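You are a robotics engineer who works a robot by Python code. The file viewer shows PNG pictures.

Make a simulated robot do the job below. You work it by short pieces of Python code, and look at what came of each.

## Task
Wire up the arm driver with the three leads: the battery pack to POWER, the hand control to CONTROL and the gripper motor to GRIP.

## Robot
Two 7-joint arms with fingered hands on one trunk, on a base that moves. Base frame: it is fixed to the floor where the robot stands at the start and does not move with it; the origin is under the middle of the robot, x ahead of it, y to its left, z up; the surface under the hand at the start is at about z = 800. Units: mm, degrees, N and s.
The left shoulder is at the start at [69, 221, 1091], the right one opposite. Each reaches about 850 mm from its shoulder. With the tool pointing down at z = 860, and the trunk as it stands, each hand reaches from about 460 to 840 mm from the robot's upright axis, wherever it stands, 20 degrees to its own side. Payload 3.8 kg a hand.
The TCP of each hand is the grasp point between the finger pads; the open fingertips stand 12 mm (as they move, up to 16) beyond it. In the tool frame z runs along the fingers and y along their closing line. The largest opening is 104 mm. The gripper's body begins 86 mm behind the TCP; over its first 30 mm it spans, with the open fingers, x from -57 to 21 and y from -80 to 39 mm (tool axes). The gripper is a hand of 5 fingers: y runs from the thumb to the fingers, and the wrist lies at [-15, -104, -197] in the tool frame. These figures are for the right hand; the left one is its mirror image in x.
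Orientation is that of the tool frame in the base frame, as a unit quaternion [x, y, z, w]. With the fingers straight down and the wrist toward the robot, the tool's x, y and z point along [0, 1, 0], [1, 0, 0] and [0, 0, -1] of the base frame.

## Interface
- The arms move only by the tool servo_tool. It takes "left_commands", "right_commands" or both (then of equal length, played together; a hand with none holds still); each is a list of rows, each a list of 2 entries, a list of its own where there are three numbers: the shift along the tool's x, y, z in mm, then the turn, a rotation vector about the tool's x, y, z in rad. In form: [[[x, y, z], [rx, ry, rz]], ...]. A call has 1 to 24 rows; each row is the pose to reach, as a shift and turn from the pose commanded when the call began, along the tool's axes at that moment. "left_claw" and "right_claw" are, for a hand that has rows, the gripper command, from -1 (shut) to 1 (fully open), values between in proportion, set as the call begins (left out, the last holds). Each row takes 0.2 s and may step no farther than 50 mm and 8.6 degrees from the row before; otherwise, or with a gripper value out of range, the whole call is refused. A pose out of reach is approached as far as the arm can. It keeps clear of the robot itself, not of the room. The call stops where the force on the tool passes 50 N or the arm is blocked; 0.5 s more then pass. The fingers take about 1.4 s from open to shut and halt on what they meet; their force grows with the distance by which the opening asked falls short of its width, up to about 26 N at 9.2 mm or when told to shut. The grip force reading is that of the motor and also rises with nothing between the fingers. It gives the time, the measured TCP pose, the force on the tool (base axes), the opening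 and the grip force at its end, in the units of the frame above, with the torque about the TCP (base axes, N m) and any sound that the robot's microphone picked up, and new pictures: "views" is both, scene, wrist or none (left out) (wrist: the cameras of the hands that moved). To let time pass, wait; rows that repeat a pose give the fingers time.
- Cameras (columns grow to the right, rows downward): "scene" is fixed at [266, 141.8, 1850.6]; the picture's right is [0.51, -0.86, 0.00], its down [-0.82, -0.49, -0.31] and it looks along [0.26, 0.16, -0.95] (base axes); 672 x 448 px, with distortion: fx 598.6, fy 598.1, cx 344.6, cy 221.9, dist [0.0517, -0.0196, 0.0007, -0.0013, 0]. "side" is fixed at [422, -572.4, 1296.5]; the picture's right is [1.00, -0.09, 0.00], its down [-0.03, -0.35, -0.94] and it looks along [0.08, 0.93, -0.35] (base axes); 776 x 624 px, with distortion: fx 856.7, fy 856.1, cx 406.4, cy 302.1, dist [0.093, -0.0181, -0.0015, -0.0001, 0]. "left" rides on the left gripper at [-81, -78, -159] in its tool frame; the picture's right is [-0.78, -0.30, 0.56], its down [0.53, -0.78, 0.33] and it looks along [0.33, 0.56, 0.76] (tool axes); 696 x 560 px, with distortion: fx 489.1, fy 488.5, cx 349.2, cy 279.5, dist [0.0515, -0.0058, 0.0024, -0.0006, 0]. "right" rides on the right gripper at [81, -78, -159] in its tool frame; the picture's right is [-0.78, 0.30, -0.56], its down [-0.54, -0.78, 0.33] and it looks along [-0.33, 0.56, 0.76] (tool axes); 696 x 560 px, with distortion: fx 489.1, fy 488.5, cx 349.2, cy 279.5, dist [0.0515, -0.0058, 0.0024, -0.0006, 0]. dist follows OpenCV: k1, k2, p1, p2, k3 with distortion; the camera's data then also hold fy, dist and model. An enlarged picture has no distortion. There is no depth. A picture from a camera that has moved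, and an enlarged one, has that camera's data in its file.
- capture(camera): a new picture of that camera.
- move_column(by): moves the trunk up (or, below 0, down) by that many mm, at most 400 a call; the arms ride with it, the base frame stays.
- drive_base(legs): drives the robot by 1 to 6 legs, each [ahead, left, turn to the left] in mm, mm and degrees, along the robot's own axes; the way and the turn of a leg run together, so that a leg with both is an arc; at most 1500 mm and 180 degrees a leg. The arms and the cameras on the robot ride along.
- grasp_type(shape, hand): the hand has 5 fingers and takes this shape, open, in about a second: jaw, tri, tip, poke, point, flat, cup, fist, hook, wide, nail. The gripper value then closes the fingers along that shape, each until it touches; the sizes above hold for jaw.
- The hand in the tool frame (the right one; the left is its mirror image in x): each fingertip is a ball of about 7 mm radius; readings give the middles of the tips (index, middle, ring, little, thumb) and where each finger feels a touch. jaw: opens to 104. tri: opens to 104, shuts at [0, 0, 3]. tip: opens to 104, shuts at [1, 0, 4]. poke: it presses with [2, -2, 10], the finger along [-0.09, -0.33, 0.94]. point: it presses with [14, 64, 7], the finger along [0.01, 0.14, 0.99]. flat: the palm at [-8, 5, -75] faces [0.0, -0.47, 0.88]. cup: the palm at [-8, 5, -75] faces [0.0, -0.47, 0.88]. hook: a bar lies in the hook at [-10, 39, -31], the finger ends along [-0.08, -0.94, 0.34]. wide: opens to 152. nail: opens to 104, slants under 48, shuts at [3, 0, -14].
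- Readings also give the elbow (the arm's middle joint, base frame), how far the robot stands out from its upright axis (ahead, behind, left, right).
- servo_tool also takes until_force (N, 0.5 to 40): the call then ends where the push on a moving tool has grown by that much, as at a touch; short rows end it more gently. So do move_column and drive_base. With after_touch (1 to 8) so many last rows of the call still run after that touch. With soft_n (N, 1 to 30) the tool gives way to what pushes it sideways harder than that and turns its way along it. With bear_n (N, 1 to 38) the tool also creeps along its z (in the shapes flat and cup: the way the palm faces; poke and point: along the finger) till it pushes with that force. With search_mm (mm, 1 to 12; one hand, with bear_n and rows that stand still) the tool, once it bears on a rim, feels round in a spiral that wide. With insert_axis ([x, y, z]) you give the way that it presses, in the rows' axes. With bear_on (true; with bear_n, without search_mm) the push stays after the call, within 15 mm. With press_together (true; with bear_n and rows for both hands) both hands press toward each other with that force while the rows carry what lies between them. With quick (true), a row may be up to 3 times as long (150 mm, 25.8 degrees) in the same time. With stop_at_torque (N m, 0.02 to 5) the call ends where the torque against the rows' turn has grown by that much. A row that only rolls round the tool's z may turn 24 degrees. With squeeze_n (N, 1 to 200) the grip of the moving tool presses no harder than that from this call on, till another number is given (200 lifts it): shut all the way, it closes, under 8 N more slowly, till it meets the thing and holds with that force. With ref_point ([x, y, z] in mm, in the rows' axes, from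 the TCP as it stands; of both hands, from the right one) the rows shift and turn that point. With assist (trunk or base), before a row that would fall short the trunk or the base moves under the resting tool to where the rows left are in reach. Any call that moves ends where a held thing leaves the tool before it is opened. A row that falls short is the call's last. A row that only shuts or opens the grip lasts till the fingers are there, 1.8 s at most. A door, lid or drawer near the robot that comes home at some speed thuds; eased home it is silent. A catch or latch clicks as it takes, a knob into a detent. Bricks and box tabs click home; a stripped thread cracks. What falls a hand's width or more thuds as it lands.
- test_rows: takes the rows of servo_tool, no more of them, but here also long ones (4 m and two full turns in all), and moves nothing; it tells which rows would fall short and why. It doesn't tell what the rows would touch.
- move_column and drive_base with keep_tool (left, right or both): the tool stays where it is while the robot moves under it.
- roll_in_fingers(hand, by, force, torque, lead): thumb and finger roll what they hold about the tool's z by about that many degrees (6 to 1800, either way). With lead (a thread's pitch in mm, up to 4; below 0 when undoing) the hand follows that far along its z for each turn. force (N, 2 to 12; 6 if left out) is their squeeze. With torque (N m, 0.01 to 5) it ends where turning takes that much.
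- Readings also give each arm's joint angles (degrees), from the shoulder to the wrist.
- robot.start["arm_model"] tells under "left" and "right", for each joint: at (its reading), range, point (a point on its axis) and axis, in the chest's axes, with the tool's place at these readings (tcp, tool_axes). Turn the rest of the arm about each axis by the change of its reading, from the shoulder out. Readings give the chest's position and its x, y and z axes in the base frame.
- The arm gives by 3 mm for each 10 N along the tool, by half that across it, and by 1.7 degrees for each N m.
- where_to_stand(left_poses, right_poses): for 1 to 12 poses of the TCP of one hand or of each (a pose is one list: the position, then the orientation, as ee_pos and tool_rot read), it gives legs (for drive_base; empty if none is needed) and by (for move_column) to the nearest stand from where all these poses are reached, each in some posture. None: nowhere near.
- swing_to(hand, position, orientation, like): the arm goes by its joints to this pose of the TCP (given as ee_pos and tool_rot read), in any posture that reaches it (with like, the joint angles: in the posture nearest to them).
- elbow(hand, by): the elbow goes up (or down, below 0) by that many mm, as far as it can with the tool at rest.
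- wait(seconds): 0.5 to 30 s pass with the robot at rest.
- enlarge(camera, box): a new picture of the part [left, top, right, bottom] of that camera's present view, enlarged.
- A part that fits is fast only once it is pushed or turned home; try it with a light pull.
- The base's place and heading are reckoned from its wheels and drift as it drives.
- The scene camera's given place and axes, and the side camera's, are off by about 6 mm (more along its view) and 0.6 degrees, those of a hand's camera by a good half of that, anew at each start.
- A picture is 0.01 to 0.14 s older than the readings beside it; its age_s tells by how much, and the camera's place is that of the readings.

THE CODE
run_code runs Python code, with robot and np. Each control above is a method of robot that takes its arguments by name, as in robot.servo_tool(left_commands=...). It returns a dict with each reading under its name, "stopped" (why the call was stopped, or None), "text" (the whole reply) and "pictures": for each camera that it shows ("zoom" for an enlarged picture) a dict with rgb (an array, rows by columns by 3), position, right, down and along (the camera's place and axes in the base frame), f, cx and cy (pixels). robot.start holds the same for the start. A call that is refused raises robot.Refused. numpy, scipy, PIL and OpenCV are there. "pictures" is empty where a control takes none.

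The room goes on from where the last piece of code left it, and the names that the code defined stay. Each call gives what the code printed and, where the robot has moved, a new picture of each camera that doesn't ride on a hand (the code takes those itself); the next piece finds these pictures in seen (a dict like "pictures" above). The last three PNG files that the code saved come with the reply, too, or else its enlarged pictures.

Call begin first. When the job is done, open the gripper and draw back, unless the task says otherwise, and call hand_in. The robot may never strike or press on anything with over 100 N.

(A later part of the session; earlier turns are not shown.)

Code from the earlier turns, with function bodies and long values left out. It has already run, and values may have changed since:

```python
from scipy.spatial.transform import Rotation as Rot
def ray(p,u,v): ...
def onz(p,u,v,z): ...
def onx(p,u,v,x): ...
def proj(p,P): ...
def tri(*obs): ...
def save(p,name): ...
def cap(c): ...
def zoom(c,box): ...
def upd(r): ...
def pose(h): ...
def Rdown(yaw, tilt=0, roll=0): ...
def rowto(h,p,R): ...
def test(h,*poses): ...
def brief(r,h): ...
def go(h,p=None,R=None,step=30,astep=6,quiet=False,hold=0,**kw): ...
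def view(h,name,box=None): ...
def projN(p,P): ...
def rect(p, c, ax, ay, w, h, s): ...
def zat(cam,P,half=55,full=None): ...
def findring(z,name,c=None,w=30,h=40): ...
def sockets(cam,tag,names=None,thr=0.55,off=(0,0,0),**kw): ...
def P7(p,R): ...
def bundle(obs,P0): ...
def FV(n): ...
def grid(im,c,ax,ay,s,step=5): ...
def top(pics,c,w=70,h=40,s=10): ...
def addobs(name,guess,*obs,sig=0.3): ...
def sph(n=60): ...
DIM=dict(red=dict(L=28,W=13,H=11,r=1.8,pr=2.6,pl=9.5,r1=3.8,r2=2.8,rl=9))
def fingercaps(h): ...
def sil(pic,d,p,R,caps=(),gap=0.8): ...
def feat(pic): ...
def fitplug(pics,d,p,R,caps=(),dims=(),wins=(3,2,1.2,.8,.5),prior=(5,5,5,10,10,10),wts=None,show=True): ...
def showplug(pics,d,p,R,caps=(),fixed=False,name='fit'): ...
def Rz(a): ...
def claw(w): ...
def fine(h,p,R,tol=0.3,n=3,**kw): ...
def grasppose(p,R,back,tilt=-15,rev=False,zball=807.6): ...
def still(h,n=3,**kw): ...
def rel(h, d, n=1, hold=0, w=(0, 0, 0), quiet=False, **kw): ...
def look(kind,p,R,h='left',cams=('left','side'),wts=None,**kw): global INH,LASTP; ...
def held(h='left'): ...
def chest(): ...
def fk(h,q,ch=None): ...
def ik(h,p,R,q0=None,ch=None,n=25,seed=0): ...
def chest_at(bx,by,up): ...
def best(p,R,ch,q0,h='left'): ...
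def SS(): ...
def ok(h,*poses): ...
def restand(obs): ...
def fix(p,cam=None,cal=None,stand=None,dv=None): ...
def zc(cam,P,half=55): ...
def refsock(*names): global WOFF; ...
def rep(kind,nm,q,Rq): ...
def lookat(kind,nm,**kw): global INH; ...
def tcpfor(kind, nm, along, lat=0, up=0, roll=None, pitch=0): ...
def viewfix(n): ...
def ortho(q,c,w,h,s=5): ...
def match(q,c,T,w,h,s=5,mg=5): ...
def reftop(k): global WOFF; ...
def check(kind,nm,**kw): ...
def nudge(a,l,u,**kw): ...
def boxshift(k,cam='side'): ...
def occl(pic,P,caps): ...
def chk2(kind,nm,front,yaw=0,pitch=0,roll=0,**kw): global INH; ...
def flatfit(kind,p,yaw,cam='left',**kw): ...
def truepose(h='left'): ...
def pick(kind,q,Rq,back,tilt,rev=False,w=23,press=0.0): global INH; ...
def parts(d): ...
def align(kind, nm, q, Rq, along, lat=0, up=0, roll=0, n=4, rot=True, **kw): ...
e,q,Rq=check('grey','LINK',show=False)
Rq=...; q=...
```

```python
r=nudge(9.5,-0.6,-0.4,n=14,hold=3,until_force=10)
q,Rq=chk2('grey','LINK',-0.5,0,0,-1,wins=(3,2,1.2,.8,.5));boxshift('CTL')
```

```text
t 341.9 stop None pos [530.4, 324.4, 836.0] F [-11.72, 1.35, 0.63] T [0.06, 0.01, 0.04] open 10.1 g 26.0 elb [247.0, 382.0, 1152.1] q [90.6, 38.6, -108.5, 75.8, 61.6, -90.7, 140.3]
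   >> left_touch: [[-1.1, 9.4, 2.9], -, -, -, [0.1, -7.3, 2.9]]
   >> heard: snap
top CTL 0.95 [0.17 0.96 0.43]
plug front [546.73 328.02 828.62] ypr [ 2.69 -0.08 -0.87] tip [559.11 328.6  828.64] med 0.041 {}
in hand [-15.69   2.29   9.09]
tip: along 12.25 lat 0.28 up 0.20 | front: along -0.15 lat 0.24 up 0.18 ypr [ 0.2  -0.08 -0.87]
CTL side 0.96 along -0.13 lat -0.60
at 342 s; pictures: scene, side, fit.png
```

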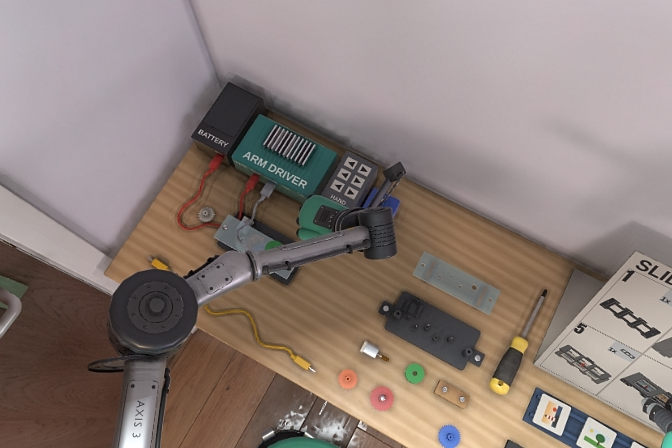

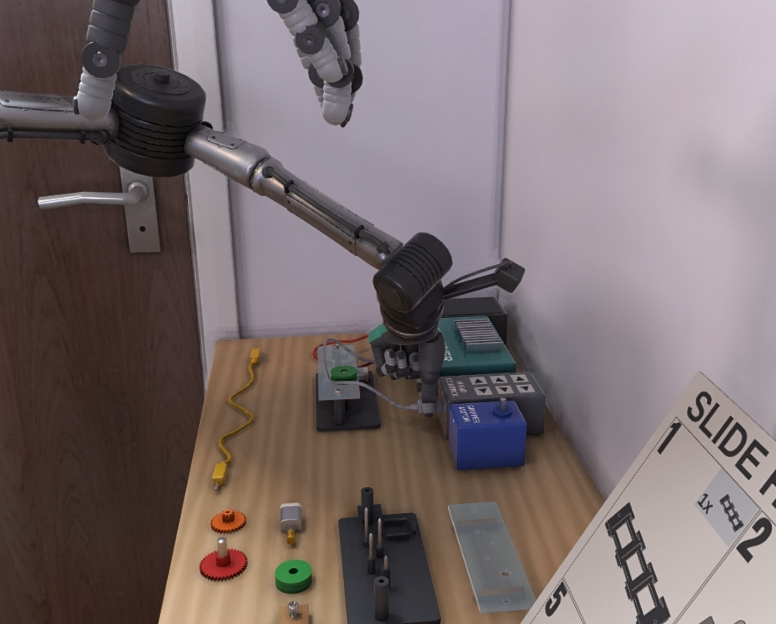

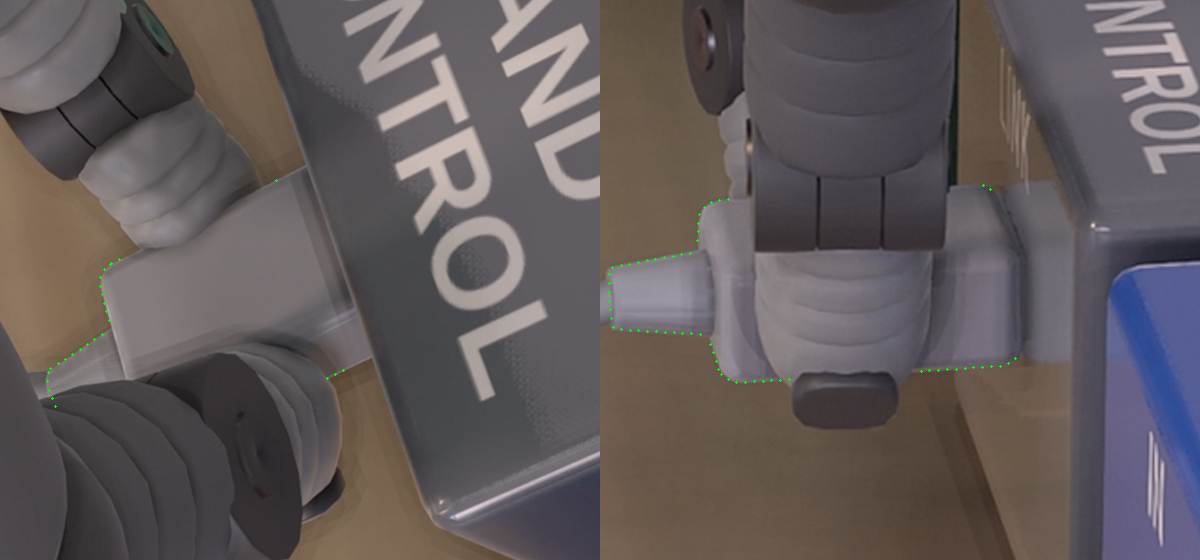

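```python
r=nudge(-6.5,1.5,0,n=7,hold=3)
r=still('left',4,left_claw=claw(25))
r=nudge(-3,0,25,n=5,until_force=4)
r=nudge(-25,-10,55,n=4,hold=1)
WOFF=np.zeros(3)
s_,d_=SS();b,e_=tri((s_,300,362),(d_,220,473));print(b,e_)
way=[([420,290,915],Rdown(45,-8)),([b[0],b[1]+5,865],Rdown(-8,-6)),([b[0],b[1]+3,811],Rdown(-8,-6))]
if ok('left',*way):
    for w in way[:2]: r=go('left',*w,step=20,astep=5,hold=1,left_claw=claw(23))
    DIM['yellow']=dict(L=27.6,W=12,H=11.6,r=2.0,pl=14,pr=1.75,r1=3.8,r2=2.8,rl=8.6)
    q,Rq,d=flatfit('yellow',[b[0]-2,b[1]-14],-95,wins=(6,4,3,2,1.2,.8,.5),dims=('L','W','pl','pr'))
```

```text
t 344.0 stop None pos [528.7, 326.8, 834.4] F [-2.6, 0.03, -0.02] T [-0.03, -0.02, -0.07] open 10.1 g 26.0 elb [239.2, 386.3, 1154.1] q [90.7, 39.6, -108.4, 77.5, 61.1, -90.7, 140.9]
   >> left_touch: [[-0.7, 7.6, 2.9], -, -, -, [-1.2, -8.2, 2.8]]
t 346.0 stop None pos [529.2, 326.8, 834.1] F [-0.31, -0.01, 0.19] T [-0.02, 0.01, 0.0] open 25.2 g 0.2 elb [239.2, 386.3, 1154.1] q [90.6, 39.5, -108.4, 77.3, 61.1, -90.7, 140.9]
t 347.7 stop None pos [525.2, 324.7, 860.0] F [-0.5, 0.3, 0.2] T [0.02, 0.02, 0.03] open 25.7 g 0.0 elb [240.7, 393.1, 1166.7] q [93.5, 41.0, -108.6, 80.2, 62.4, -92.8, 140.7]
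t 349.0 stop None pos [501.1, 312.9, 916.7] F [-0.7, -0.5, -0.2] T [-0.01, 0.01, 0.0] open 25.7 g 0.1 elb [222.3, 411.6, 1188.2] q [98.3, 46.0, -105.5, 91.2, 64.0, -101.0, 142.4]
[300.27 241.04 804.38] [0.17, 0.17]
t 351.6 stop None pos [419.6, 290.6, 913.8] F [-0.4, 0.5, 0.4] T [0.02, -0.03, 0.03] open 22.7 g 0.1 elb [106.3, 494.7, 1189.9] q [105.6, 73.1, -114.6, 128.4, 44.2, -79.2, 111.8]
   err [-0.4  0.6 -1.2] [-0.08  0.21  0.08]
t 354.4 stop None pos [303.1, 246.7, 865.4] F [-0.9, -0.5, 0.2] T [0.0, -0.01, -0.03] open 22.7 g 0.2 elb [-17.9, 513.0, 1168.5] q [94.7, 98.6, -119.0, 144.0, 36.5, -43.8, 58.8]
   err [2.83 0.66 0.4 ] [-0.08  0.15 -0.05]
Traceback (most recent call last):
  File "code79", line 11, in <module>
    q,Rq,d=flatfit('yellow',[b[0]-2,b[1]-14],-95,wins=(6,4,3,2,1.2,.8,.5),dims=('L','W','pl','pr'))
           ~~~~~~~^^^^^^^^^^^^^^^^^^^^^^^^^^^^^^^^^^^^^^^^^^^^^^^^^^^^^^^^^^^^^^^^^^^^^^^^^^^^^^^^^
  File "code46", line 5, in flatfit
    return fitplug(pics,DIM[kind],[p[0],p[1],z],Rz(yaw),caps=fingercaps(cam) if cam in('left','right') else (),prior=FLAT,**kw)
  File "code20", line 69, in fitplug
    S,sc=sil(pic,d,p,R,caps);F=feat(pic);ts=np.arange(-win*sc-1,win*sc+1.01,.5)
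         ~~~^^^^^^^^^^^^^^^^
  File "code20", line 40, in sil
    uv=projN(pic,R.apply(X)+p);hs.append((ConvexHull(uv).vertices,uv))
                                          ~~~~~~~~~~^^^^
scipy.spatial._qhull.QhullError: QH6154 Qhull precision error: Initial simplex is flat (facet 1 is coplanar with the interior point)

While executing:  | qhull i Qt
Options selected for Qhull 2020.2.r 2020/08/31:
  run-id 868885584  incidence  Qtriangulate  _pre-merge  _zero-centrum
  _max-width 39  Error-roundoff 4.1e-13  _one-merge 2.1e-12  _near-inside 1e-11
  Visible-distance 8.2e-13  U-max-coplanar 8.2e-13  Width-outside 1.6e-12
  _wide-facet 4.9e-12  _maxoutside 2.5e-12

The input to qhull appears to be less than 2 dimensional, or a
computation has overflowed.

Qhull could not construct a clearly convex simplex from points:
- p352(v3): 4.8e+02 2e+02
- p48(v2): 4.8e+02 2e+02
- p0(v1): 4.4e+02 2.2e+02

The center point is coplanar with a facet, or a vertex is coplanar
with a neighboring facet.  The maximum round off error for
computing distances is 4.1e-13.  The center point, facets and distances
to the center point are as follows:

center point    468.1    204.5

facet p48 p0 distance= -5.7e-14
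facet p352 p0 distance=    0
facet p352 p48 distance=  -15

These points either have a maximum or minimum x-coordinate, or
they maximize the determinant for k coordinates.  Trial points
are first selected from points that maximize a coordinate.

The min and max coordinates for each dimension are:
  0:     442.3       481  difference= 38.72
  1:     197.2     219.2  difference= 21.99

If the input should be full dimensional, you have several options that
may determine an initial simplex:
  - use 'QJ'  to joggle the input and make it full dimensional
  - use 'QbB' to scale the points to the unit cube
  - use 'QR0' to randomly rotate the input for different maximum points
  - use 'Qs'  to search all points for the initial simplex
  - use 'En'  to specify a maximum roundoff error less than 4.1e-13.
  - trace execution with 'T3' to see the determinant for each point.

If the input is lower dimensional:
  - use 'QJ' to joggle the input and make it full dimensional
  - use 'Qbk:0Bk:0' to delete coordinate k from the input.  You should
    pick the coordinate with the least range.  The hull will have the
    correct topology.
  - determine the flat containing the points, rotate the points
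    into a coordinate plane, and delete the other coordinates.
  - add one or more points to make the input full dimensional.
at 354 s; pictures: scene, side, 731_zoom.png
```

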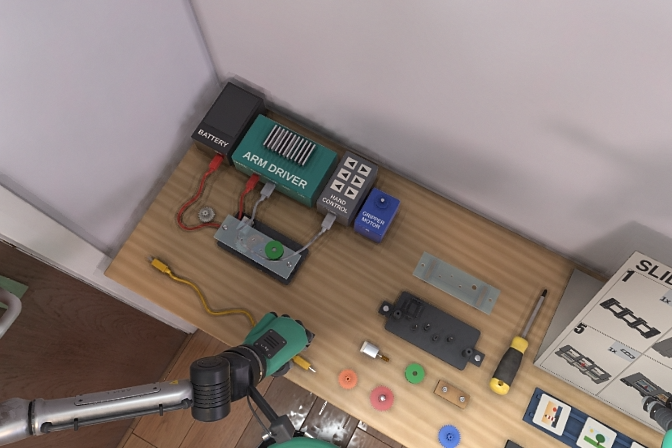

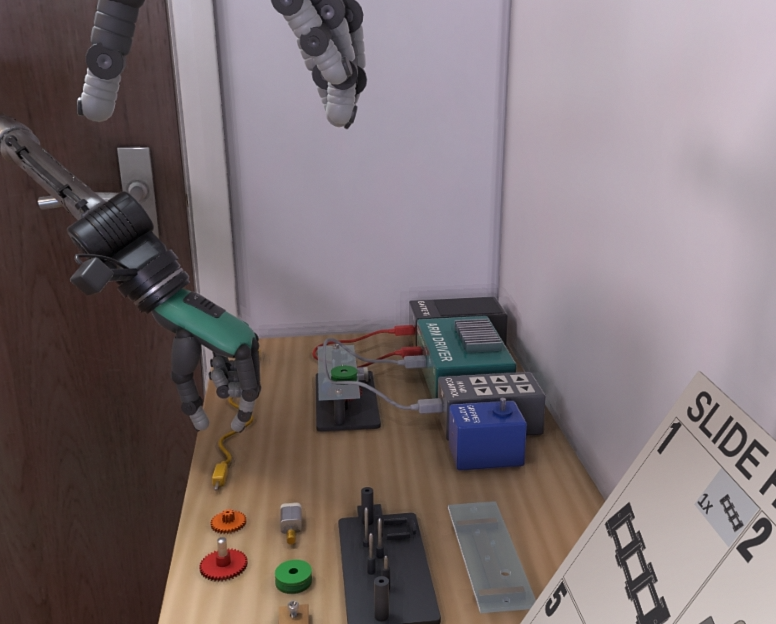

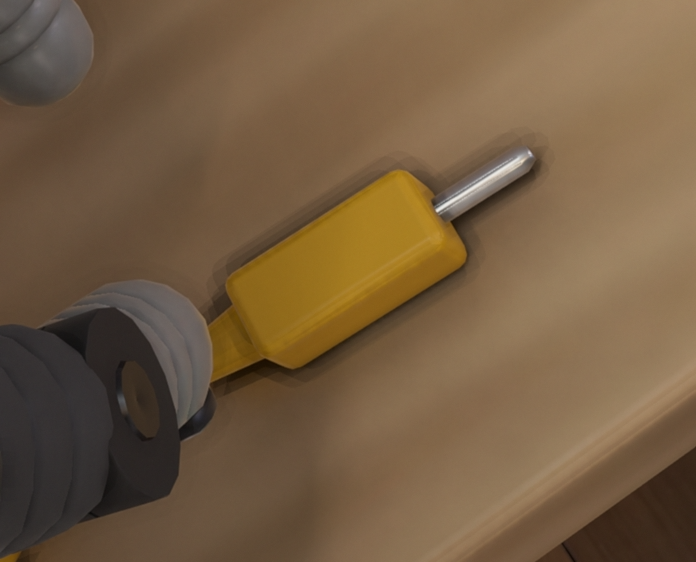

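```python
q,Rq,d=flatfit('yellow',[b[0]-2,b[1]-14],-95,wins=(4,3,2,1.2,.8),show=False)
q,Rq,d=flatfit('yellow',q,Rq.as_euler('ZYX',degrees=True)[0],wins=(1,.8,.5,.5),dims=('L','W','pl','pr'))
DIM['yellow']=d
pg,Rg=grasppose(q,Rq,17.5,-6,zball=808);print(pg,ok('left',(pg+[0,0,16],Rg),(pg-[0,0,3],Rg)))
```

```text
plug front [300.11 222.75 806.1 ] ypr [-92.16  -0.    -0.  ] tip [299.59 208.76 806.1 ] med 0.048 {}
plug front [300.11 222.57 806.1 ] ypr [-92.17  -0.    -0.  ] tip [299.6  209.15 806.1 ] med 0.009 {'L': np.float64(27.74), 'W': np.float64(12.01), 'pl': np.float64(13.43), 'pr': np.float64(1.74)}
[301.31 241.11 811.51] True
at 354 s; pictures: scene, side, fit.png
```

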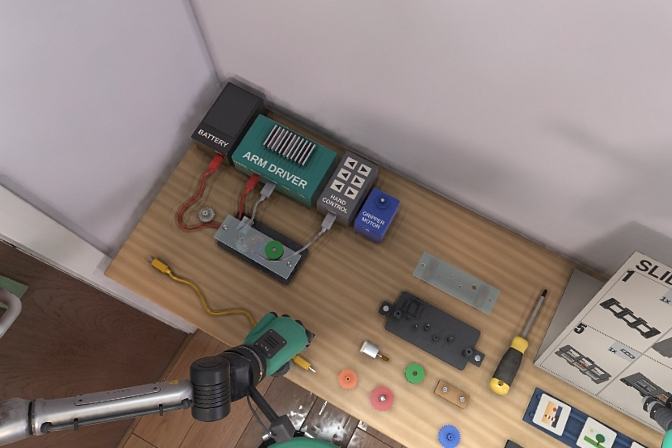

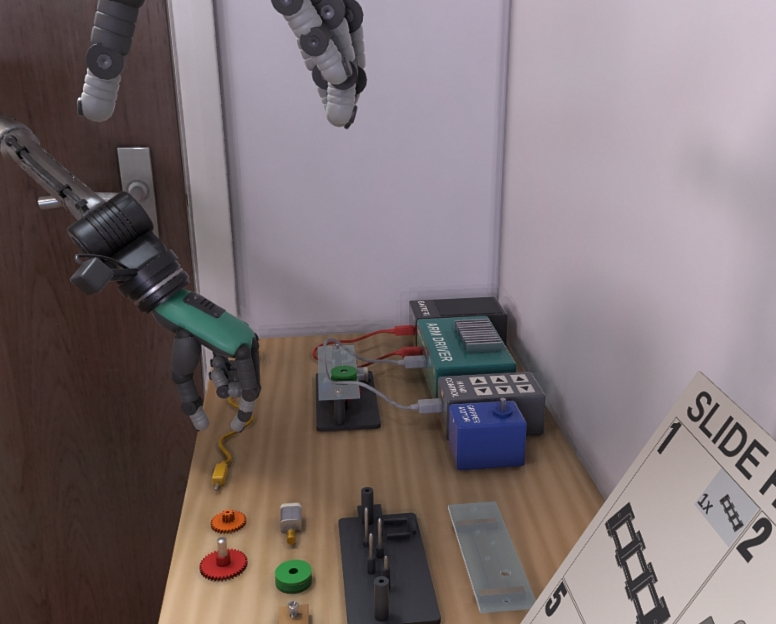

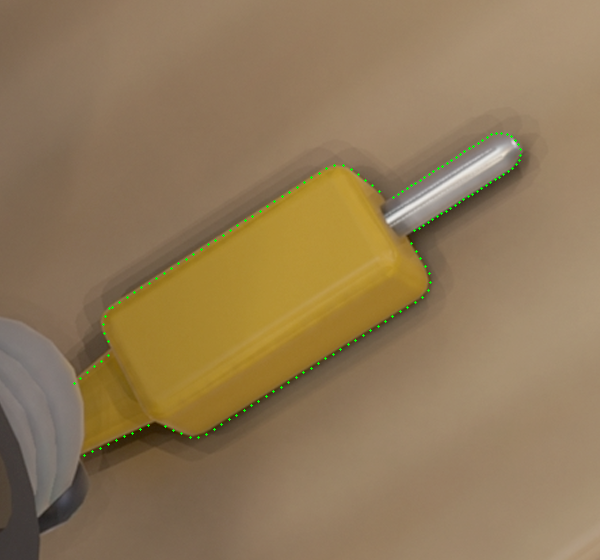

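```python
res_=pick('yellow',q,Rq,17,-6,w=22)
if res_:
    r=rel('left',[3,2,20],n=5,hold=2)
    q,Rq,d=look('yellow',*held())
    way=[([345,255,880],Rdown(0,-12)),([365,280,990],Rdown(0,-25)),([370,280,1090],Rdown(0,-32)),([372,270,1185],Rdown(5,-32))]
    if ok('left',*way):
        for w in way:
            r=go('left',*w,step=7,astep=3)
            if r['stopped'] or 'out of reach' in r['text']:break
    r=upd(robot.wait(seconds=2))
```

```text
t 355.6 stop None pos [297.7, 240.2, 826.6] F [-0.03, 0.1, -0.29] T [-0.02, 0.01, -0.01] open 22.7 g 0.0 elb [13.2, 515.2, 1165.6] q [91.1, 92.1, -124.8, 142.4, 18.4, -46.2, 78.9]
   err [-3.59 -0.41 -0.91] [ 0.16 -0.28  0.07]
plug front [299.43 223.35 806.1 ] ypr [-92.03  -0.    -0.  ] tip [298.95 209.93 806.1 ] med 0.047 {}
delta [  2.37   0.35 -15.03]
t 358.1 stop None pos [300.7, 241.5, 816.6] F [-0.6, -0.3, -0.1] T [-0.01, 0.03, -0.01] open 22.7 g 0.1 elb [21.2, 512.2, 1163.5] q [89.9, 90.1, -125.4, 140.5, 16.1, -45.4, 81.4]
t 360.3 stop stopped in row 8 (left hand): the force on the tool changed by as much as was asked; the commanded pose now lies on the row's line, as far along as the tool got pos [300.5, 239.8, 811.9] F [-0.4, 0.9, 1.3] T [-0.04, 0.01, -0.01] open 22.7 g 0.0 elb [26.0, 512.0, 1163.3] q [89.4, 89.4, -125.6, 139.9, 15.1, -45.1, 82.4]
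   >> left_touch: [[-3.2, 19.7, 12.4], -, -, -, [6.3, -21.1, 10.9]]
   >> stopped in row 8 (left hand): the force on the tool changed by as much as was asked; the commanded pose now lies on the row's line, as far along as the tool got
t 362.0 stop None pos [300.5, 239.8, 811.7] F [0.36, 0.11, 1.15] T [0.01, 0.01, -0.03] open 5.0 g 26.6 elb [26.0, 512.0, 1163.3] q [89.4, 89.4, -125.6, 139.8, 15.1, -45.1, 82.4]
   >> left_touch: [[-0.7, 4.7, 4.4], -, -, -, [-0.2, -7.0, 3.6]]
t 363.6 stop None pos [303.6, 242.5, 831.0] F [-0.07, 0.0, -0.03] T [0.02, 0.03, 0.0] open 5.2 g 26.0 elb [12.3, 515.4, 1165.9] q [90.8, 92.3, -123.0, 141.9, 20.7, -46.0, 77.3]
   >> left_touch: [[-0.8, 5.0, 3.5], -, -, -, [-0.9, -7.4, 1.1]]
plug front [301.61 225.63 824.13] ypr [-94.59  -0.62   0.81] tip [300.53 212.25 824.28] med 0.068 {}
in hand [-16.14  -1.35   8.57]
t 366.0 stop None pos [345.4, 254.7, 882.2] F [0.1, 0.2, -0.3] T [-0.01, 0.02, -0.02] open 5.2 g 26.5 elb [2.9, 513.9, 1171.0] q [95.5, 95.0, -114.0, 138.1, 43.6, -42.9, 65.0]
   >> left_touch: [[-1.6, 4.4, 4.3], -, -, -, [-0.7, -6.7, 2.7]]
   err [ 0.4 -0.3  2.2] [ 0.15 -0.15  0.1 ]
t 369.9 stop None pos [364.5, 280.6, 988.7] F [0.1, 0.0, -1.5] T [-0.02, 0.04, -0.02] open 5.0 g 25.8 elb [-41.7, 511.6, 1175.4] q [101.4, 104.2, -99.2, 133.2, 86.4, -44.2, 37.7]
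   >> left_touch: [[-1.7, 4.7, 3.8], -, -, -, [-3.5, -7.4, 2.9]]
   err [-0.5  0.6 -1.3] [-0.07 -0.06  0.1 ]
t 373.4 stop None pos [370.6, 280.2, 1088.9] F [0.2, -0.6, -0.4] T [-0.02, 0.0, 0.0] open 4.9 g 25.9 elb [-32.3, 510.4, 1180.0] q [107.3, 102.7, -87.6, 128.3, 104.6, -55.4, 35.4]
   >> left_touch: [[-0.6, 5.0, 4.2], -, -, -, [0.8, -6.7, 1.9]]
   err [ 0.6  0.2 -1.1] [-0.1   0.1   0.06]
t 376.7 stop None pos [372.7, 269.4, 1186.6] F [0.2, 0.5, 0.2] T [-0.02, 0.02, -0.01] open 4.1 g 25.8 elb [2.5, 517.4, 1192.1] q [112.3, 94.8, -74.7, 124.6, 105.2, -69.3, 49.5]
   >> left_touch: [[-0.5, 4.8, 4.3], -, -, -, [3.1, -6.0, 2.4]]
   err [ 0.7 -0.6  1.6] [ 0.29  0.04 -0.2 ]
at 379 s; pictures: scene, side, fit.png
```

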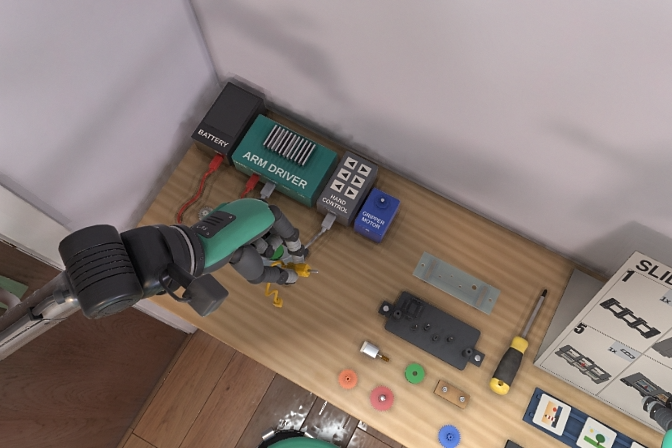

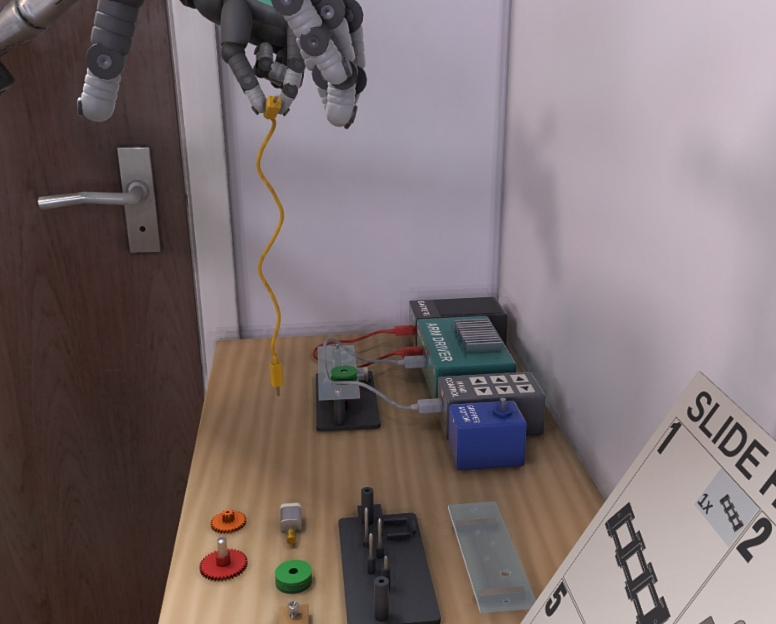

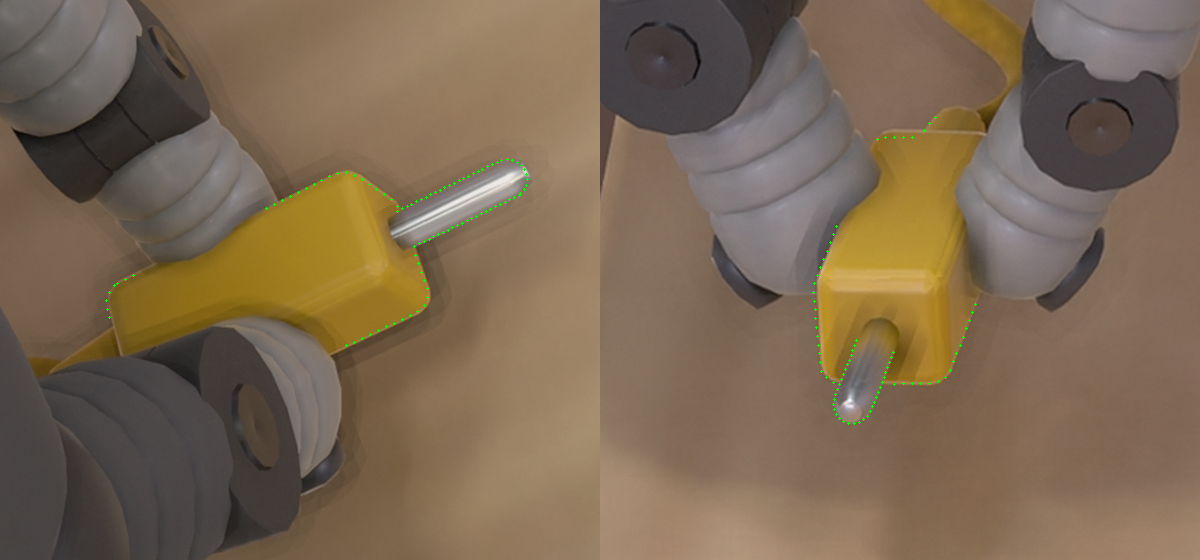

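```python
r=still('left',4,left_claw=-1,squeeze_n=17)
way=[([420,250,1190],Rdown(45,-28)),([450,232,1170],Rdown(95,-20))]
if ok('left',*way):
    for w in way:
        r=go('left',*w,step=7,astep=2.5)
        if r['stopped'] or 'out of reach' in r['text']:break
r=upd(robot.wait(seconds=3));brief(r,'left')
save(zc('left',held()[0],90),'a')
```

```text
t 383.1 stop None pos [372.5, 269.5, 1186.5] F [-0.19, 0.08, -0.48] T [0.03, -0.01, 0.0] open 5.0 g 17.1 elb [2.5, 517.4, 1192.1] q [112.3, 94.8, -74.7, 124.6, 105.2, -69.3, 49.4]
   >> left_touch: [[-1.2, 4.8, 4.6], -, -, -, [1.7, -7.0, 3.7]]
t 387.1 stop None pos [419.0, 251.1, 1189.7] F [-0.1, 0.4, -1.1] T [-0.02, 0.0, 0.01] open 6.0 g 17.7 elb [90.0, 494.8, 1224.6] q [118.3, 75.6, -79.2, 129.3, 73.6, -92.7, 104.6]
   >> left_touch: [[-2.0, 5.2, 3.8], -, -, -, [-1.9, -7.3, 3.7]]
   err [-1.   1.1 -0.3] [-0.13 -0.11  0.16]
t 391.8 stop None pos [451.4, 230.7, 1169.3] F [-0.4, 0.2, -0.1] T [0.0, -0.02, -0.01] open 5.8 g 17.5 elb [191.2, 388.4, 1334.7] q [136.7, 40.4, -110.0, 105.1, 87.0, -115.2, 152.9]
   >> left_touch: [[-1.5, 5.1, 4.3], -, -, -, [-1.1, -6.6, 3.0]]
   err [ 1.4 -1.3 -0.7] [-0.05  0.17 -0.12]
t 394.8 stop None pos [451.4, 231.1, 1169.3] F [-0.08, 0.14, -0.36] T [0.0, -0.03, 0.0] open 5.8 g 16.7 elb [191.2, 388.4, 1334.7] q [136.7, 40.4, -110.0, 105.2, 87.0, -115.2, 152.9]
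   >> left_touch: [[-2.1, 5.1, 3.7], -, -, -, [-1.4, -7.2, 3.5]]
at 395 s; pictures: scene, side, a.png
```

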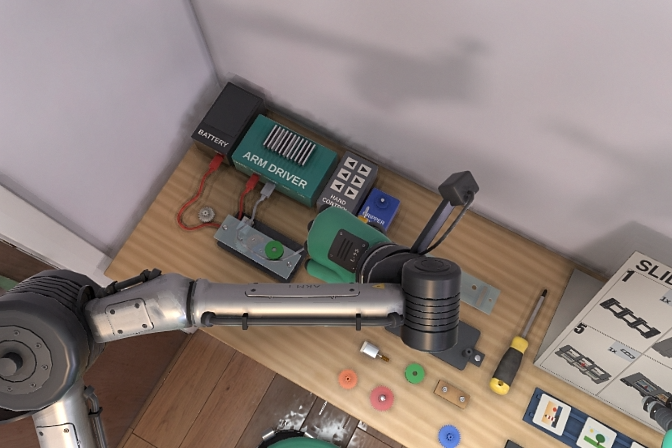

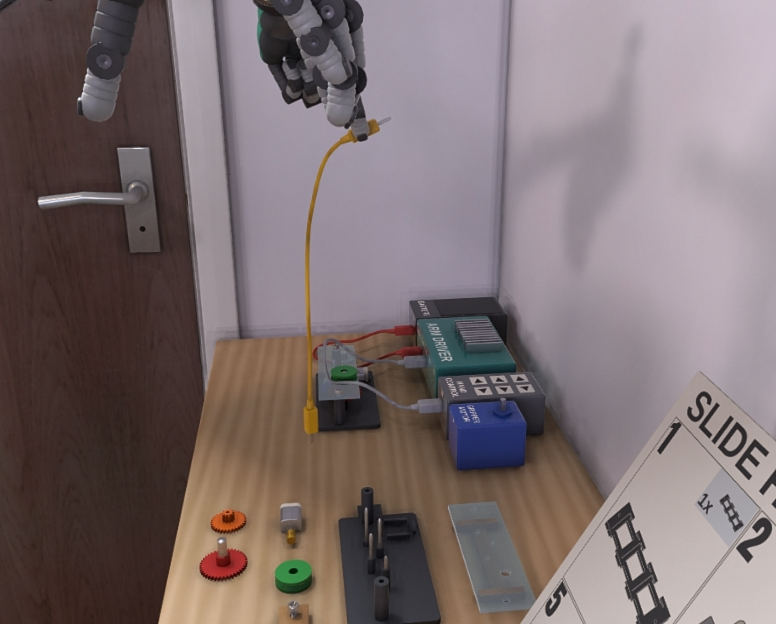

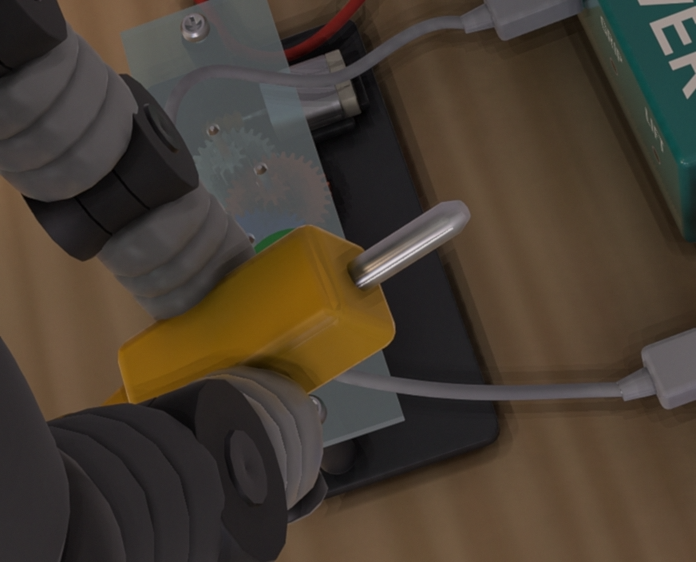

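```python
way=[([452,238,1126],Rdown(95,-20)),([464,295,1098],Rdown(95,-16)),([480,355,1038],Rdown(95,-12)),([490,403,950],Rdown(93,-6)),([495,417,885],Rdown(92.5,-2))]
ims=[]
if ok('left',*way):
    for w in way:
        r=go('left',*w,step=7,astep=2.5,hold=1)
        ims.append(zc('side',[405,270,830],80)['rgb'][::2,::2])
        if r['stopped'] or 'out of reach' in r['text']:break
save(np.hstack(ims),'a')
save(zc('side',held()[0],55),'b')
```

```text
t 396.5 stop None pos [451.0, 237.8, 1127.0] F [-0.9, -0.2, -0.6] T [0.0, 0.01, -0.04] open 5.8 g 16.8 elb [183.5, 390.8, 1339.7] q [139.5, 40.1, -119.5, 109.0, 88.2, -107.6, 157.0]
   >> left_touch: [[-0.6, 4.6, 4.3], -, -, -, [-1.1, -7.6, 3.4]]
   err [-1.  -0.2  1. ] [-0.1  -0.06  0.22]
t 399.2 stop None pos [463.7, 294.8, 1098.2] F [-0.4, 0.7, 0.5] T [0.03, 0.0, -0.03] open 5.8 g 16.7 elb [174.4, 416.6, 1317.0] q [138.2, 46.7, -124.2, 107.0, 83.4, -104.4, 148.5]
   >> left_touch: [[-0.4, 4.8, 4.1], -, -, -, [0.3, -6.4, 3.2]]
   err [-0.3 -0.2  0.2] [ 0.1  -0.11  0.11]
t 402.5 stop None pos [480.2, 356.2, 1036.8] F [0.1, 0.6, -0.1] T [-0.03, -0.01, 0.0] open 5.8 g 16.6 elb [170.4, 435.2, 1288.7] q [133.5, 51.2, -129.9, 102.2, 77.7, -97.9, 141.0]
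   >> left_touch: [[-0.6, 5.4, 4.4], -, -, -, [-0.8, -6.7, 2.7]]
   err [ 0.2  1.2 -1.2] [0.14 0.29 0.09]
t 405.9 stop None pos [490.7, 401.6, 951.0] F [0.3, 0.0, -0.2] T [0.0, -0.01, 0.0] open 5.8 g 16.9 elb [181.1, 447.0, 1235.3] q [117.3, 55.1, -124.2, 94.6, 68.9, -92.6, 133.5]
   >> left_touch: [[-1.8, 4.9, 4.0], -, -, -, [-0.7, -7.2, 2.5]]
   err [ 0.7 -1.4  1. ] [-0.15 -0.54  0.09]
t 408.2 stop None pos [495.5, 415.0, 885.2] F [0.0, 0.3, -0.4] T [0.02, 0.0, 0.02] open 5.8 g 16.7 elb [201.2, 435.7, 1208.4] q [108.4, 51.6, -124.4, 85.8, 68.6, -87.0, 130.2]
   >> left_touch: [[-1.0, 5.5, 3.8], -, -, -, [-1.1, -7.0, 2.8]]
   err [ 0.5 -2.   0.2] [-0.15  0.05 -0.33]
at 408 s; pictures: scene, side, a.png, b.png
```

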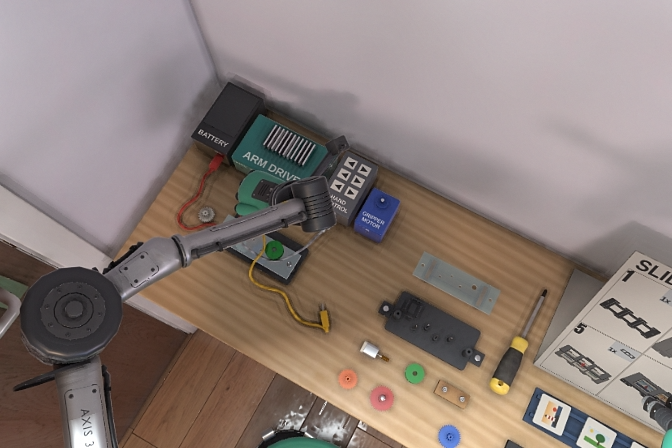

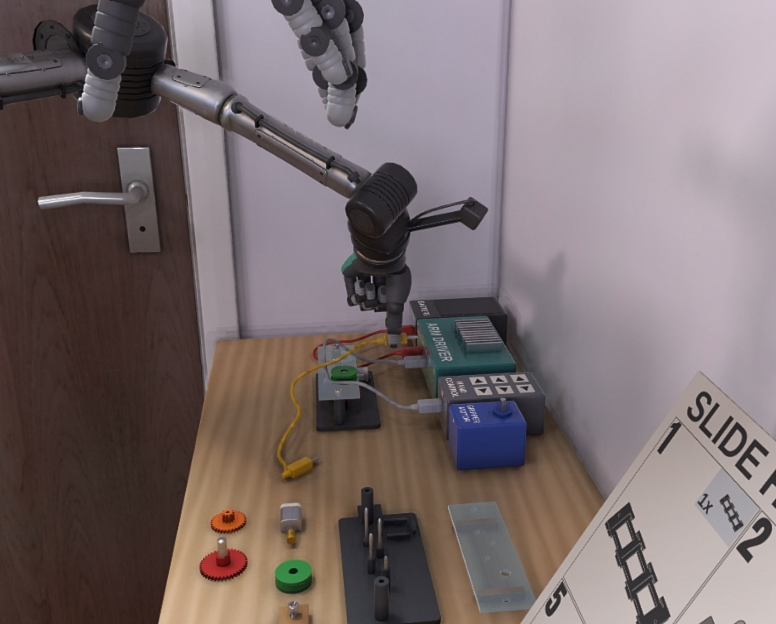

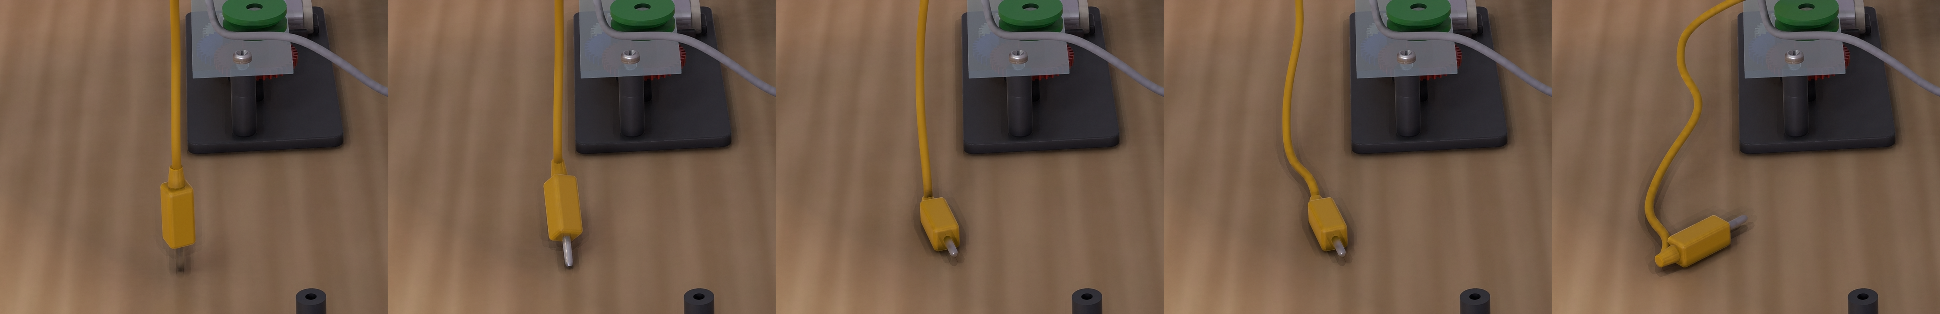

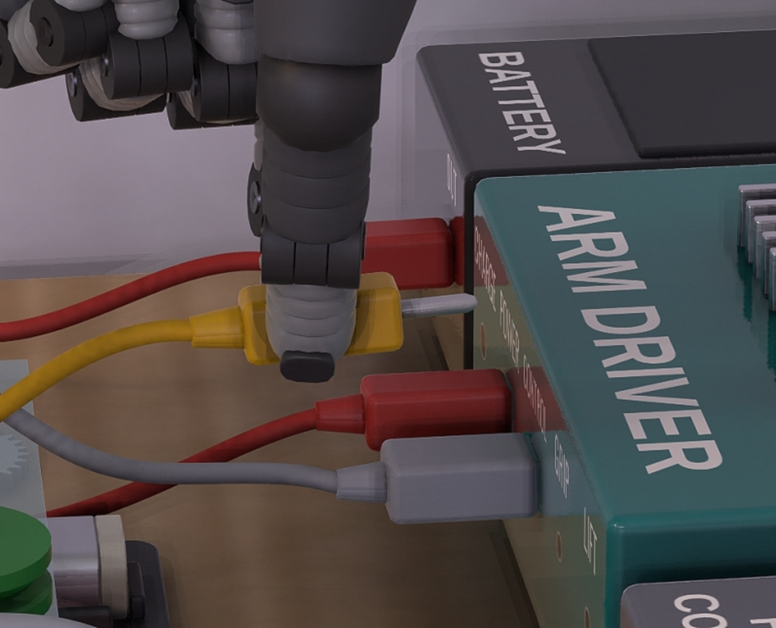

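```python
pt,Rt=pose('left');INH=(np.array([-16.5,0,6.5]),Rt.inv()*Rot.from_euler('ZYX',[2.5,-4,0],degrees=True))
e,q,Rq=check('yellow','GRIP',wins=(4,3,2,1.2,.8,.5),show=False)
r=align('yellow','GRIP',q,Rq,-10,lat=-2,up=12,roll=None,n=10,until_force=4)
e,q,Rq=check('yellow','GRIP',wins=(4,3,2,1.2,.8,.5))
```

```text
top DRVb 0.98 [-1.03  0.9   0.54]
plug front [513.   415.37 878.78] ypr [ 2.66 -3.99 -2.24] tip [526.38 416.   879.71] med 0.049 {}
in hand [-17.27  -0.27   7.01]
tip: along -16.45 lat -4.55 up 51.04 | front: along -29.84 lat -4.59 up 50.11 ypr [ 0.17 -3.99 -2.24]
t 411.0 stop None pos [501.9, 419.3, 848.1] F [-0.03, -0.06, 0.09] T [0.02, 0.01, 0.0] open 5.8 g 17.3 elb [215.8, 421.3, 1185.0] q [100.1, 47.3, -120.9, 76.6, 68.6, -85.8, 125.7]
   >> left_touch: [[-1.0, 4.7, 4.0], -, -, -, [-1.0, -7.0, 3.0]]
top DRVb 0.98 [-0.14  0.99  0.68]
plug front [518.84 419.19 840.18] ypr [ 2.72  2.08 -2.37] tip [532.25 419.82 839.7 ] med 0.042 {}
in hand [-17.22  -0.64   7.27]
tip: along -10.42 lat -0.99 up 11.02 | front: along -23.84 lat -1.04 up 11.51 ypr [ 0.23  2.08 -2.37]
at 411 s; pictures: scene, side, fit.png
```

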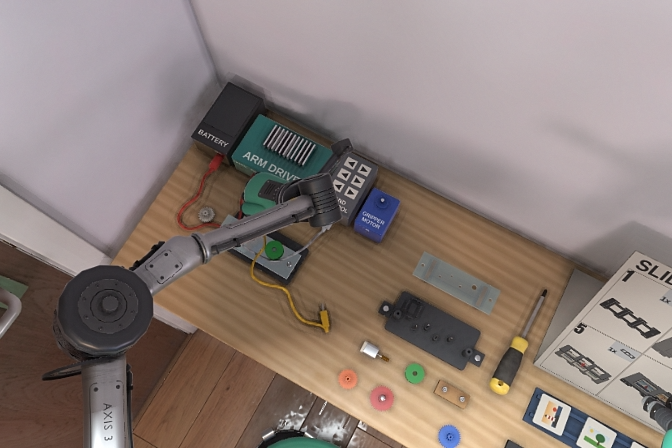

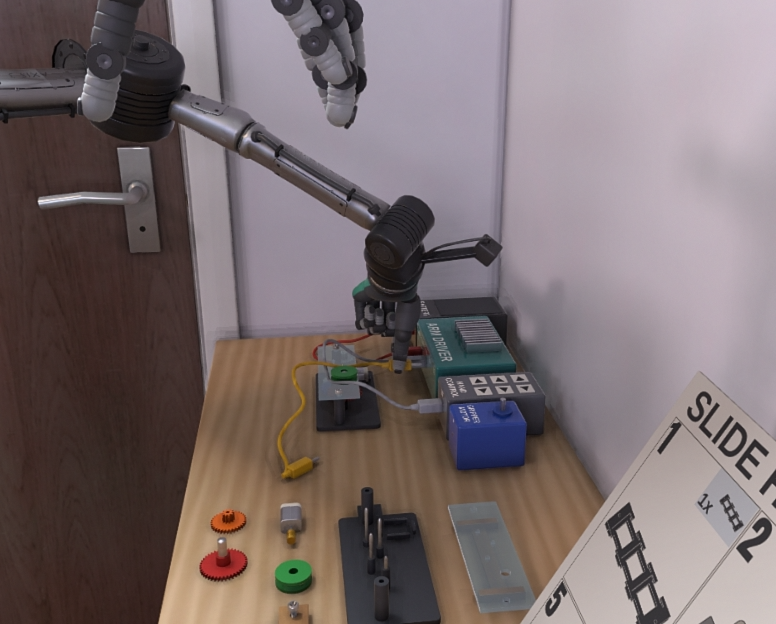

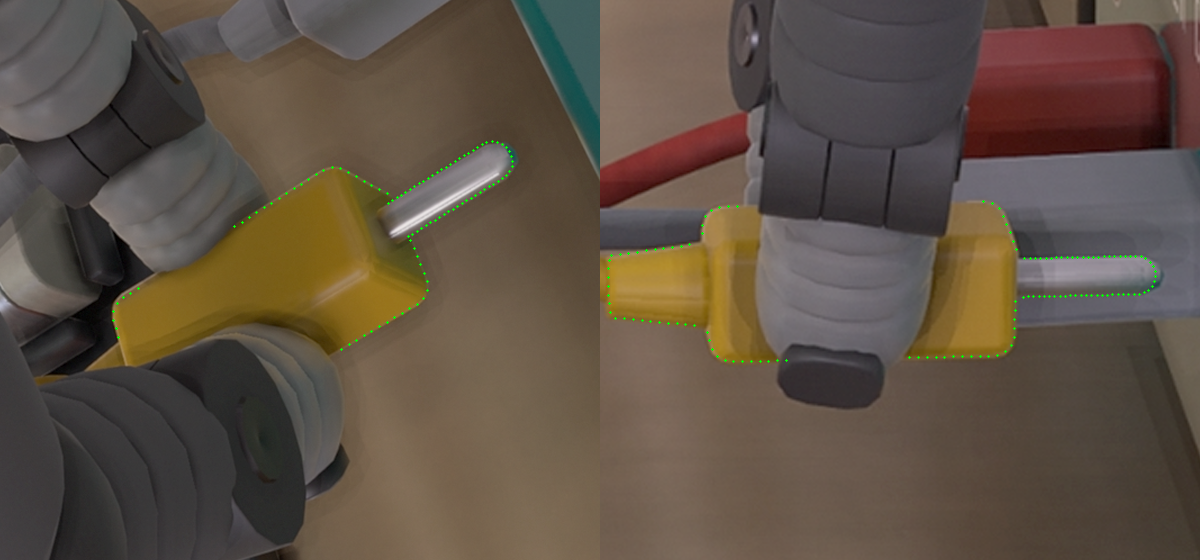

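```python
r=align('yellow','GRIP',q,Rq,-6,roll=None,n=6,until_force=4)
r=still('left',3,left_claw=-1,squeeze_n=22)
e,q,Rq=check('yellow','GRIP',wins=(4,3,2,1.2,.8,.5),show=False)
r=align('yellow','GRIP',q,Rq,-2,lat=0.3,roll=None)
e,q,Rq=check('yellow','GRIP')
```

```text
t 412.8 stop None pos [506.0, 420.3, 836.5] F [-0.23, -0.39, -0.07] T [0.0, 0.01, 0.0] open 5.8 g 17.3 elb [217.2, 418.7, 1179.9] q [98.6, 47.2, -120.8, 76.2, 67.2, -83.5, 127.6]
   >> left_touch: [[-1.2, 5.4, 3.8], -, -, -, [0.0, -7.6, 3.4]]
t 413.5 stop None pos [506.0, 420.3, 836.7] F [-0.09, -0.44, 0.19] T [-0.07, 0.01, 0.0] open 5.2 g 22.2 elb [217.2, 418.7, 1179.9] q [98.6, 47.2, -120.8, 76.2, 67.2, -83.6, 127.6]
   >> left_touch: [[-0.9, 5.1, 3.6], -, -, -, [-1.0, -6.2, 3.4]]
top DRVb 0.98 [-0.28  1.14  0.85]
plug front [522.31 419.87 828.89] ypr [ 0.49  0.8  -2.29] tip [535.74 419.98 828.7 ] med 0.048 {}
in hand [-16.32  -0.97   7.74]
tip: along -6.92 lat -0.98 up 0.03 | front: along -20.34 lat -0.51 up 0.22 ypr [-2.    0.8  -2.29]
t 414.8 stop None pos [509.5, 420.9, 835.2] F [0.22, -0.17, 0.01] T [0.01, 0.02, 0.02] open 5.2 g 21.7 elb [218.9, 413.6, 1178.6] q [97.9, 46.3, -120.2, 74.4, 67.8, -83.6, 128.7]
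   >> left_touch: [[-0.9, 5.5, 3.8], -, -, -, [-0.7, -7.0, 2.9]]
top DRVb 0.97 [-0.61  1.66  1.25]
plug front [526.69 421.4  827.72] ypr [ 2.33  0.07 -2.25] tip [540.11 421.95 827.71] med 0.05 {}
in hand [-17.12  -0.58   7.62]
tip: along -2.48 lat 0.79 up -0.97 | front: along -15.91 lat 0.83 up -0.95 ypr [-0.16  0.07 -2.25]
at 415 s; pictures: scene, side, fit.png
```

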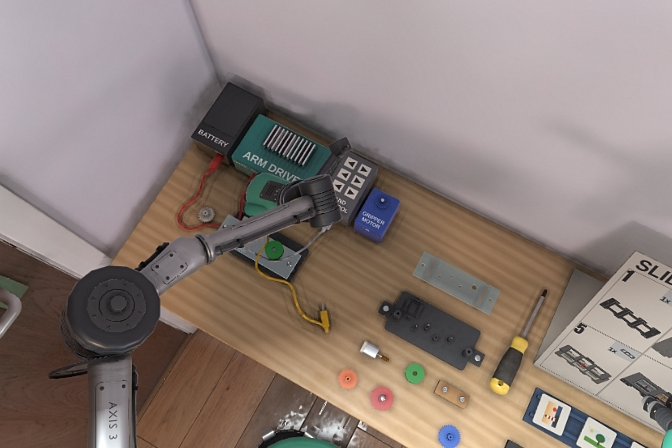

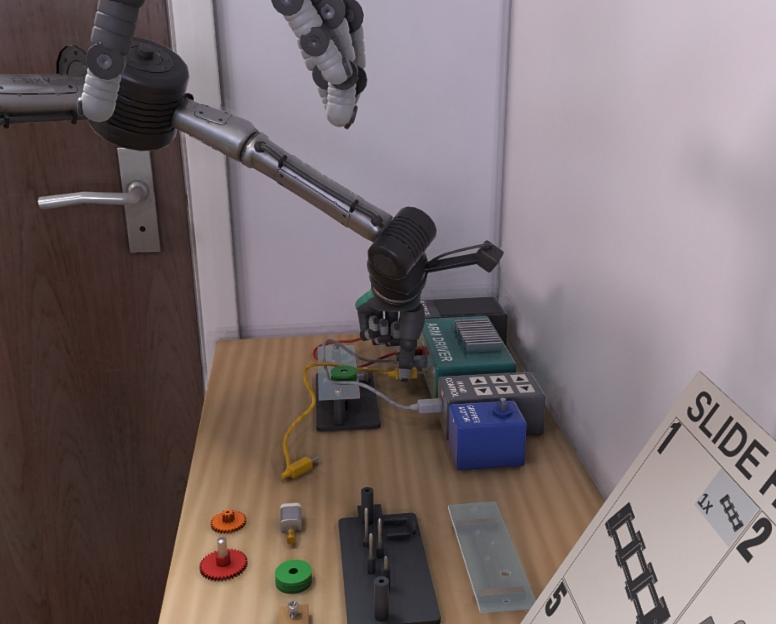

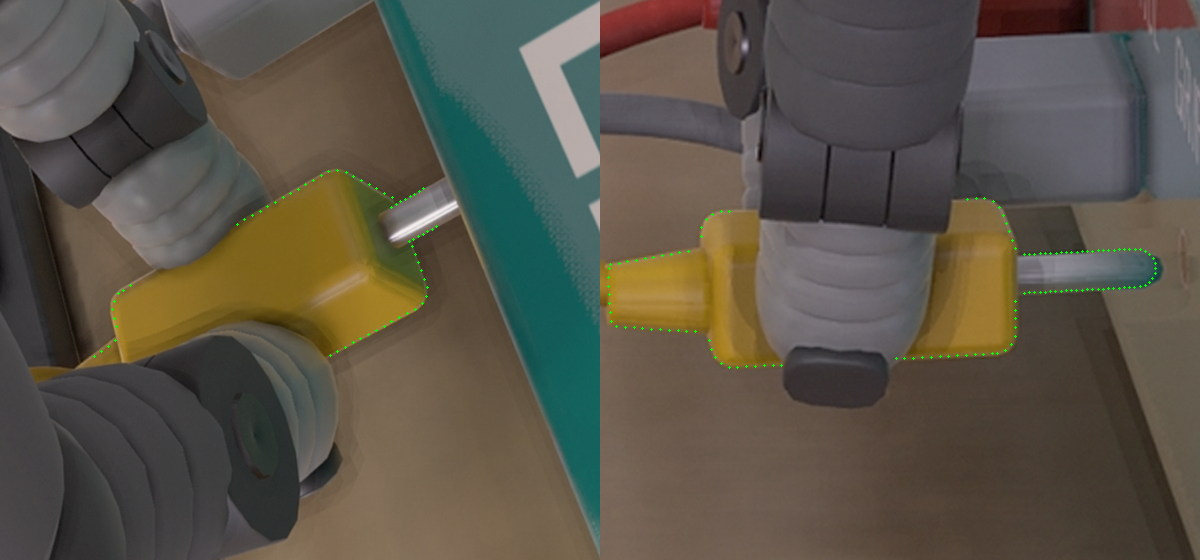

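```python
r=nudge(1.2,-0.45,0.9,n=2,hold=2,quiet=True)
e,q,Rq=check('yellow','GRIP',show=False)
if abs(e[1]-0.3)<0.7 and abs(e[2])<0.7:
    r=nudge(0.3,0.3-e[1],-0.1-e[2],n=1,hold=1,quiet=True)
    r=nudge(-e[0]+1.7,0,0,n=5,until_force=6)
    r=nudge(4,-0.6,0,n=7,hold=2,until_force=10)
    q,Rq=chk2('yellow','GRIP',-10.5,0,0,-2,wins=(4,3,2,1.2,.8,.5))
```

```text
top DRVb 0.98 [-0.14  0.67  0.48]
plug front [528.28 421.14 828.58] ypr [ 2.2   0.08 -1.98] tip [541.7  421.66 828.56] med 0.048 {}
in hand [-16.87   0.28   7.65]
tip: along -0.89 lat 0.44 up -0.11 | front: along -14.32 lat 0.51 up -0.09 ypr [-0.29  0.08 -1.98]
t 417.5 stop None pos [514.9, 419.7, 835.9] F [-0.2, 0.7, -0.4] T [0.01, 0.02, 0.01] open 5.2 g 21.7 elb [225.4, 410.7, 1176.8] q [97.6, 45.6, -119.8, 73.1, 68.0, -83.6, 128.1]
   >> left_touch: [[-1.3, 4.8, 4.1], -, -, -, [0.3, -6.4, 3.0]]
t 419.5 stop None pos [516.2, 420.0, 835.8] F [-3.45, 0.07, 0.54] T [0.01, 0.02, 0.02] open 5.0 g 21.8 elb [223.9, 409.8, 1175.0] q [97.3, 44.9, -119.6, 71.9, 68.2, -83.6, 127.5]
   >> left_touch: [[-0.5, 5.3, 4.1], -, -, -, [-1.3, -6.8, 3.5]]
top DRVb 0.98 [-0.53  0.51  0.49]
plug front [533.43 421.09 828.76] ypr [ 3.86  0.71 -3.3 ] tip [546.83 422.   828.59] med 0.046 {}
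in hand [-17.24  -0.01   7.11]
tip: along 4.24 lat 0.55 up -0.08 | front: along -9.18 lat 0.23 up 0.09 ypr [ 1.37  0.71 -3.3 ]
at 420 s; pictures: scene, side, fit.png
```

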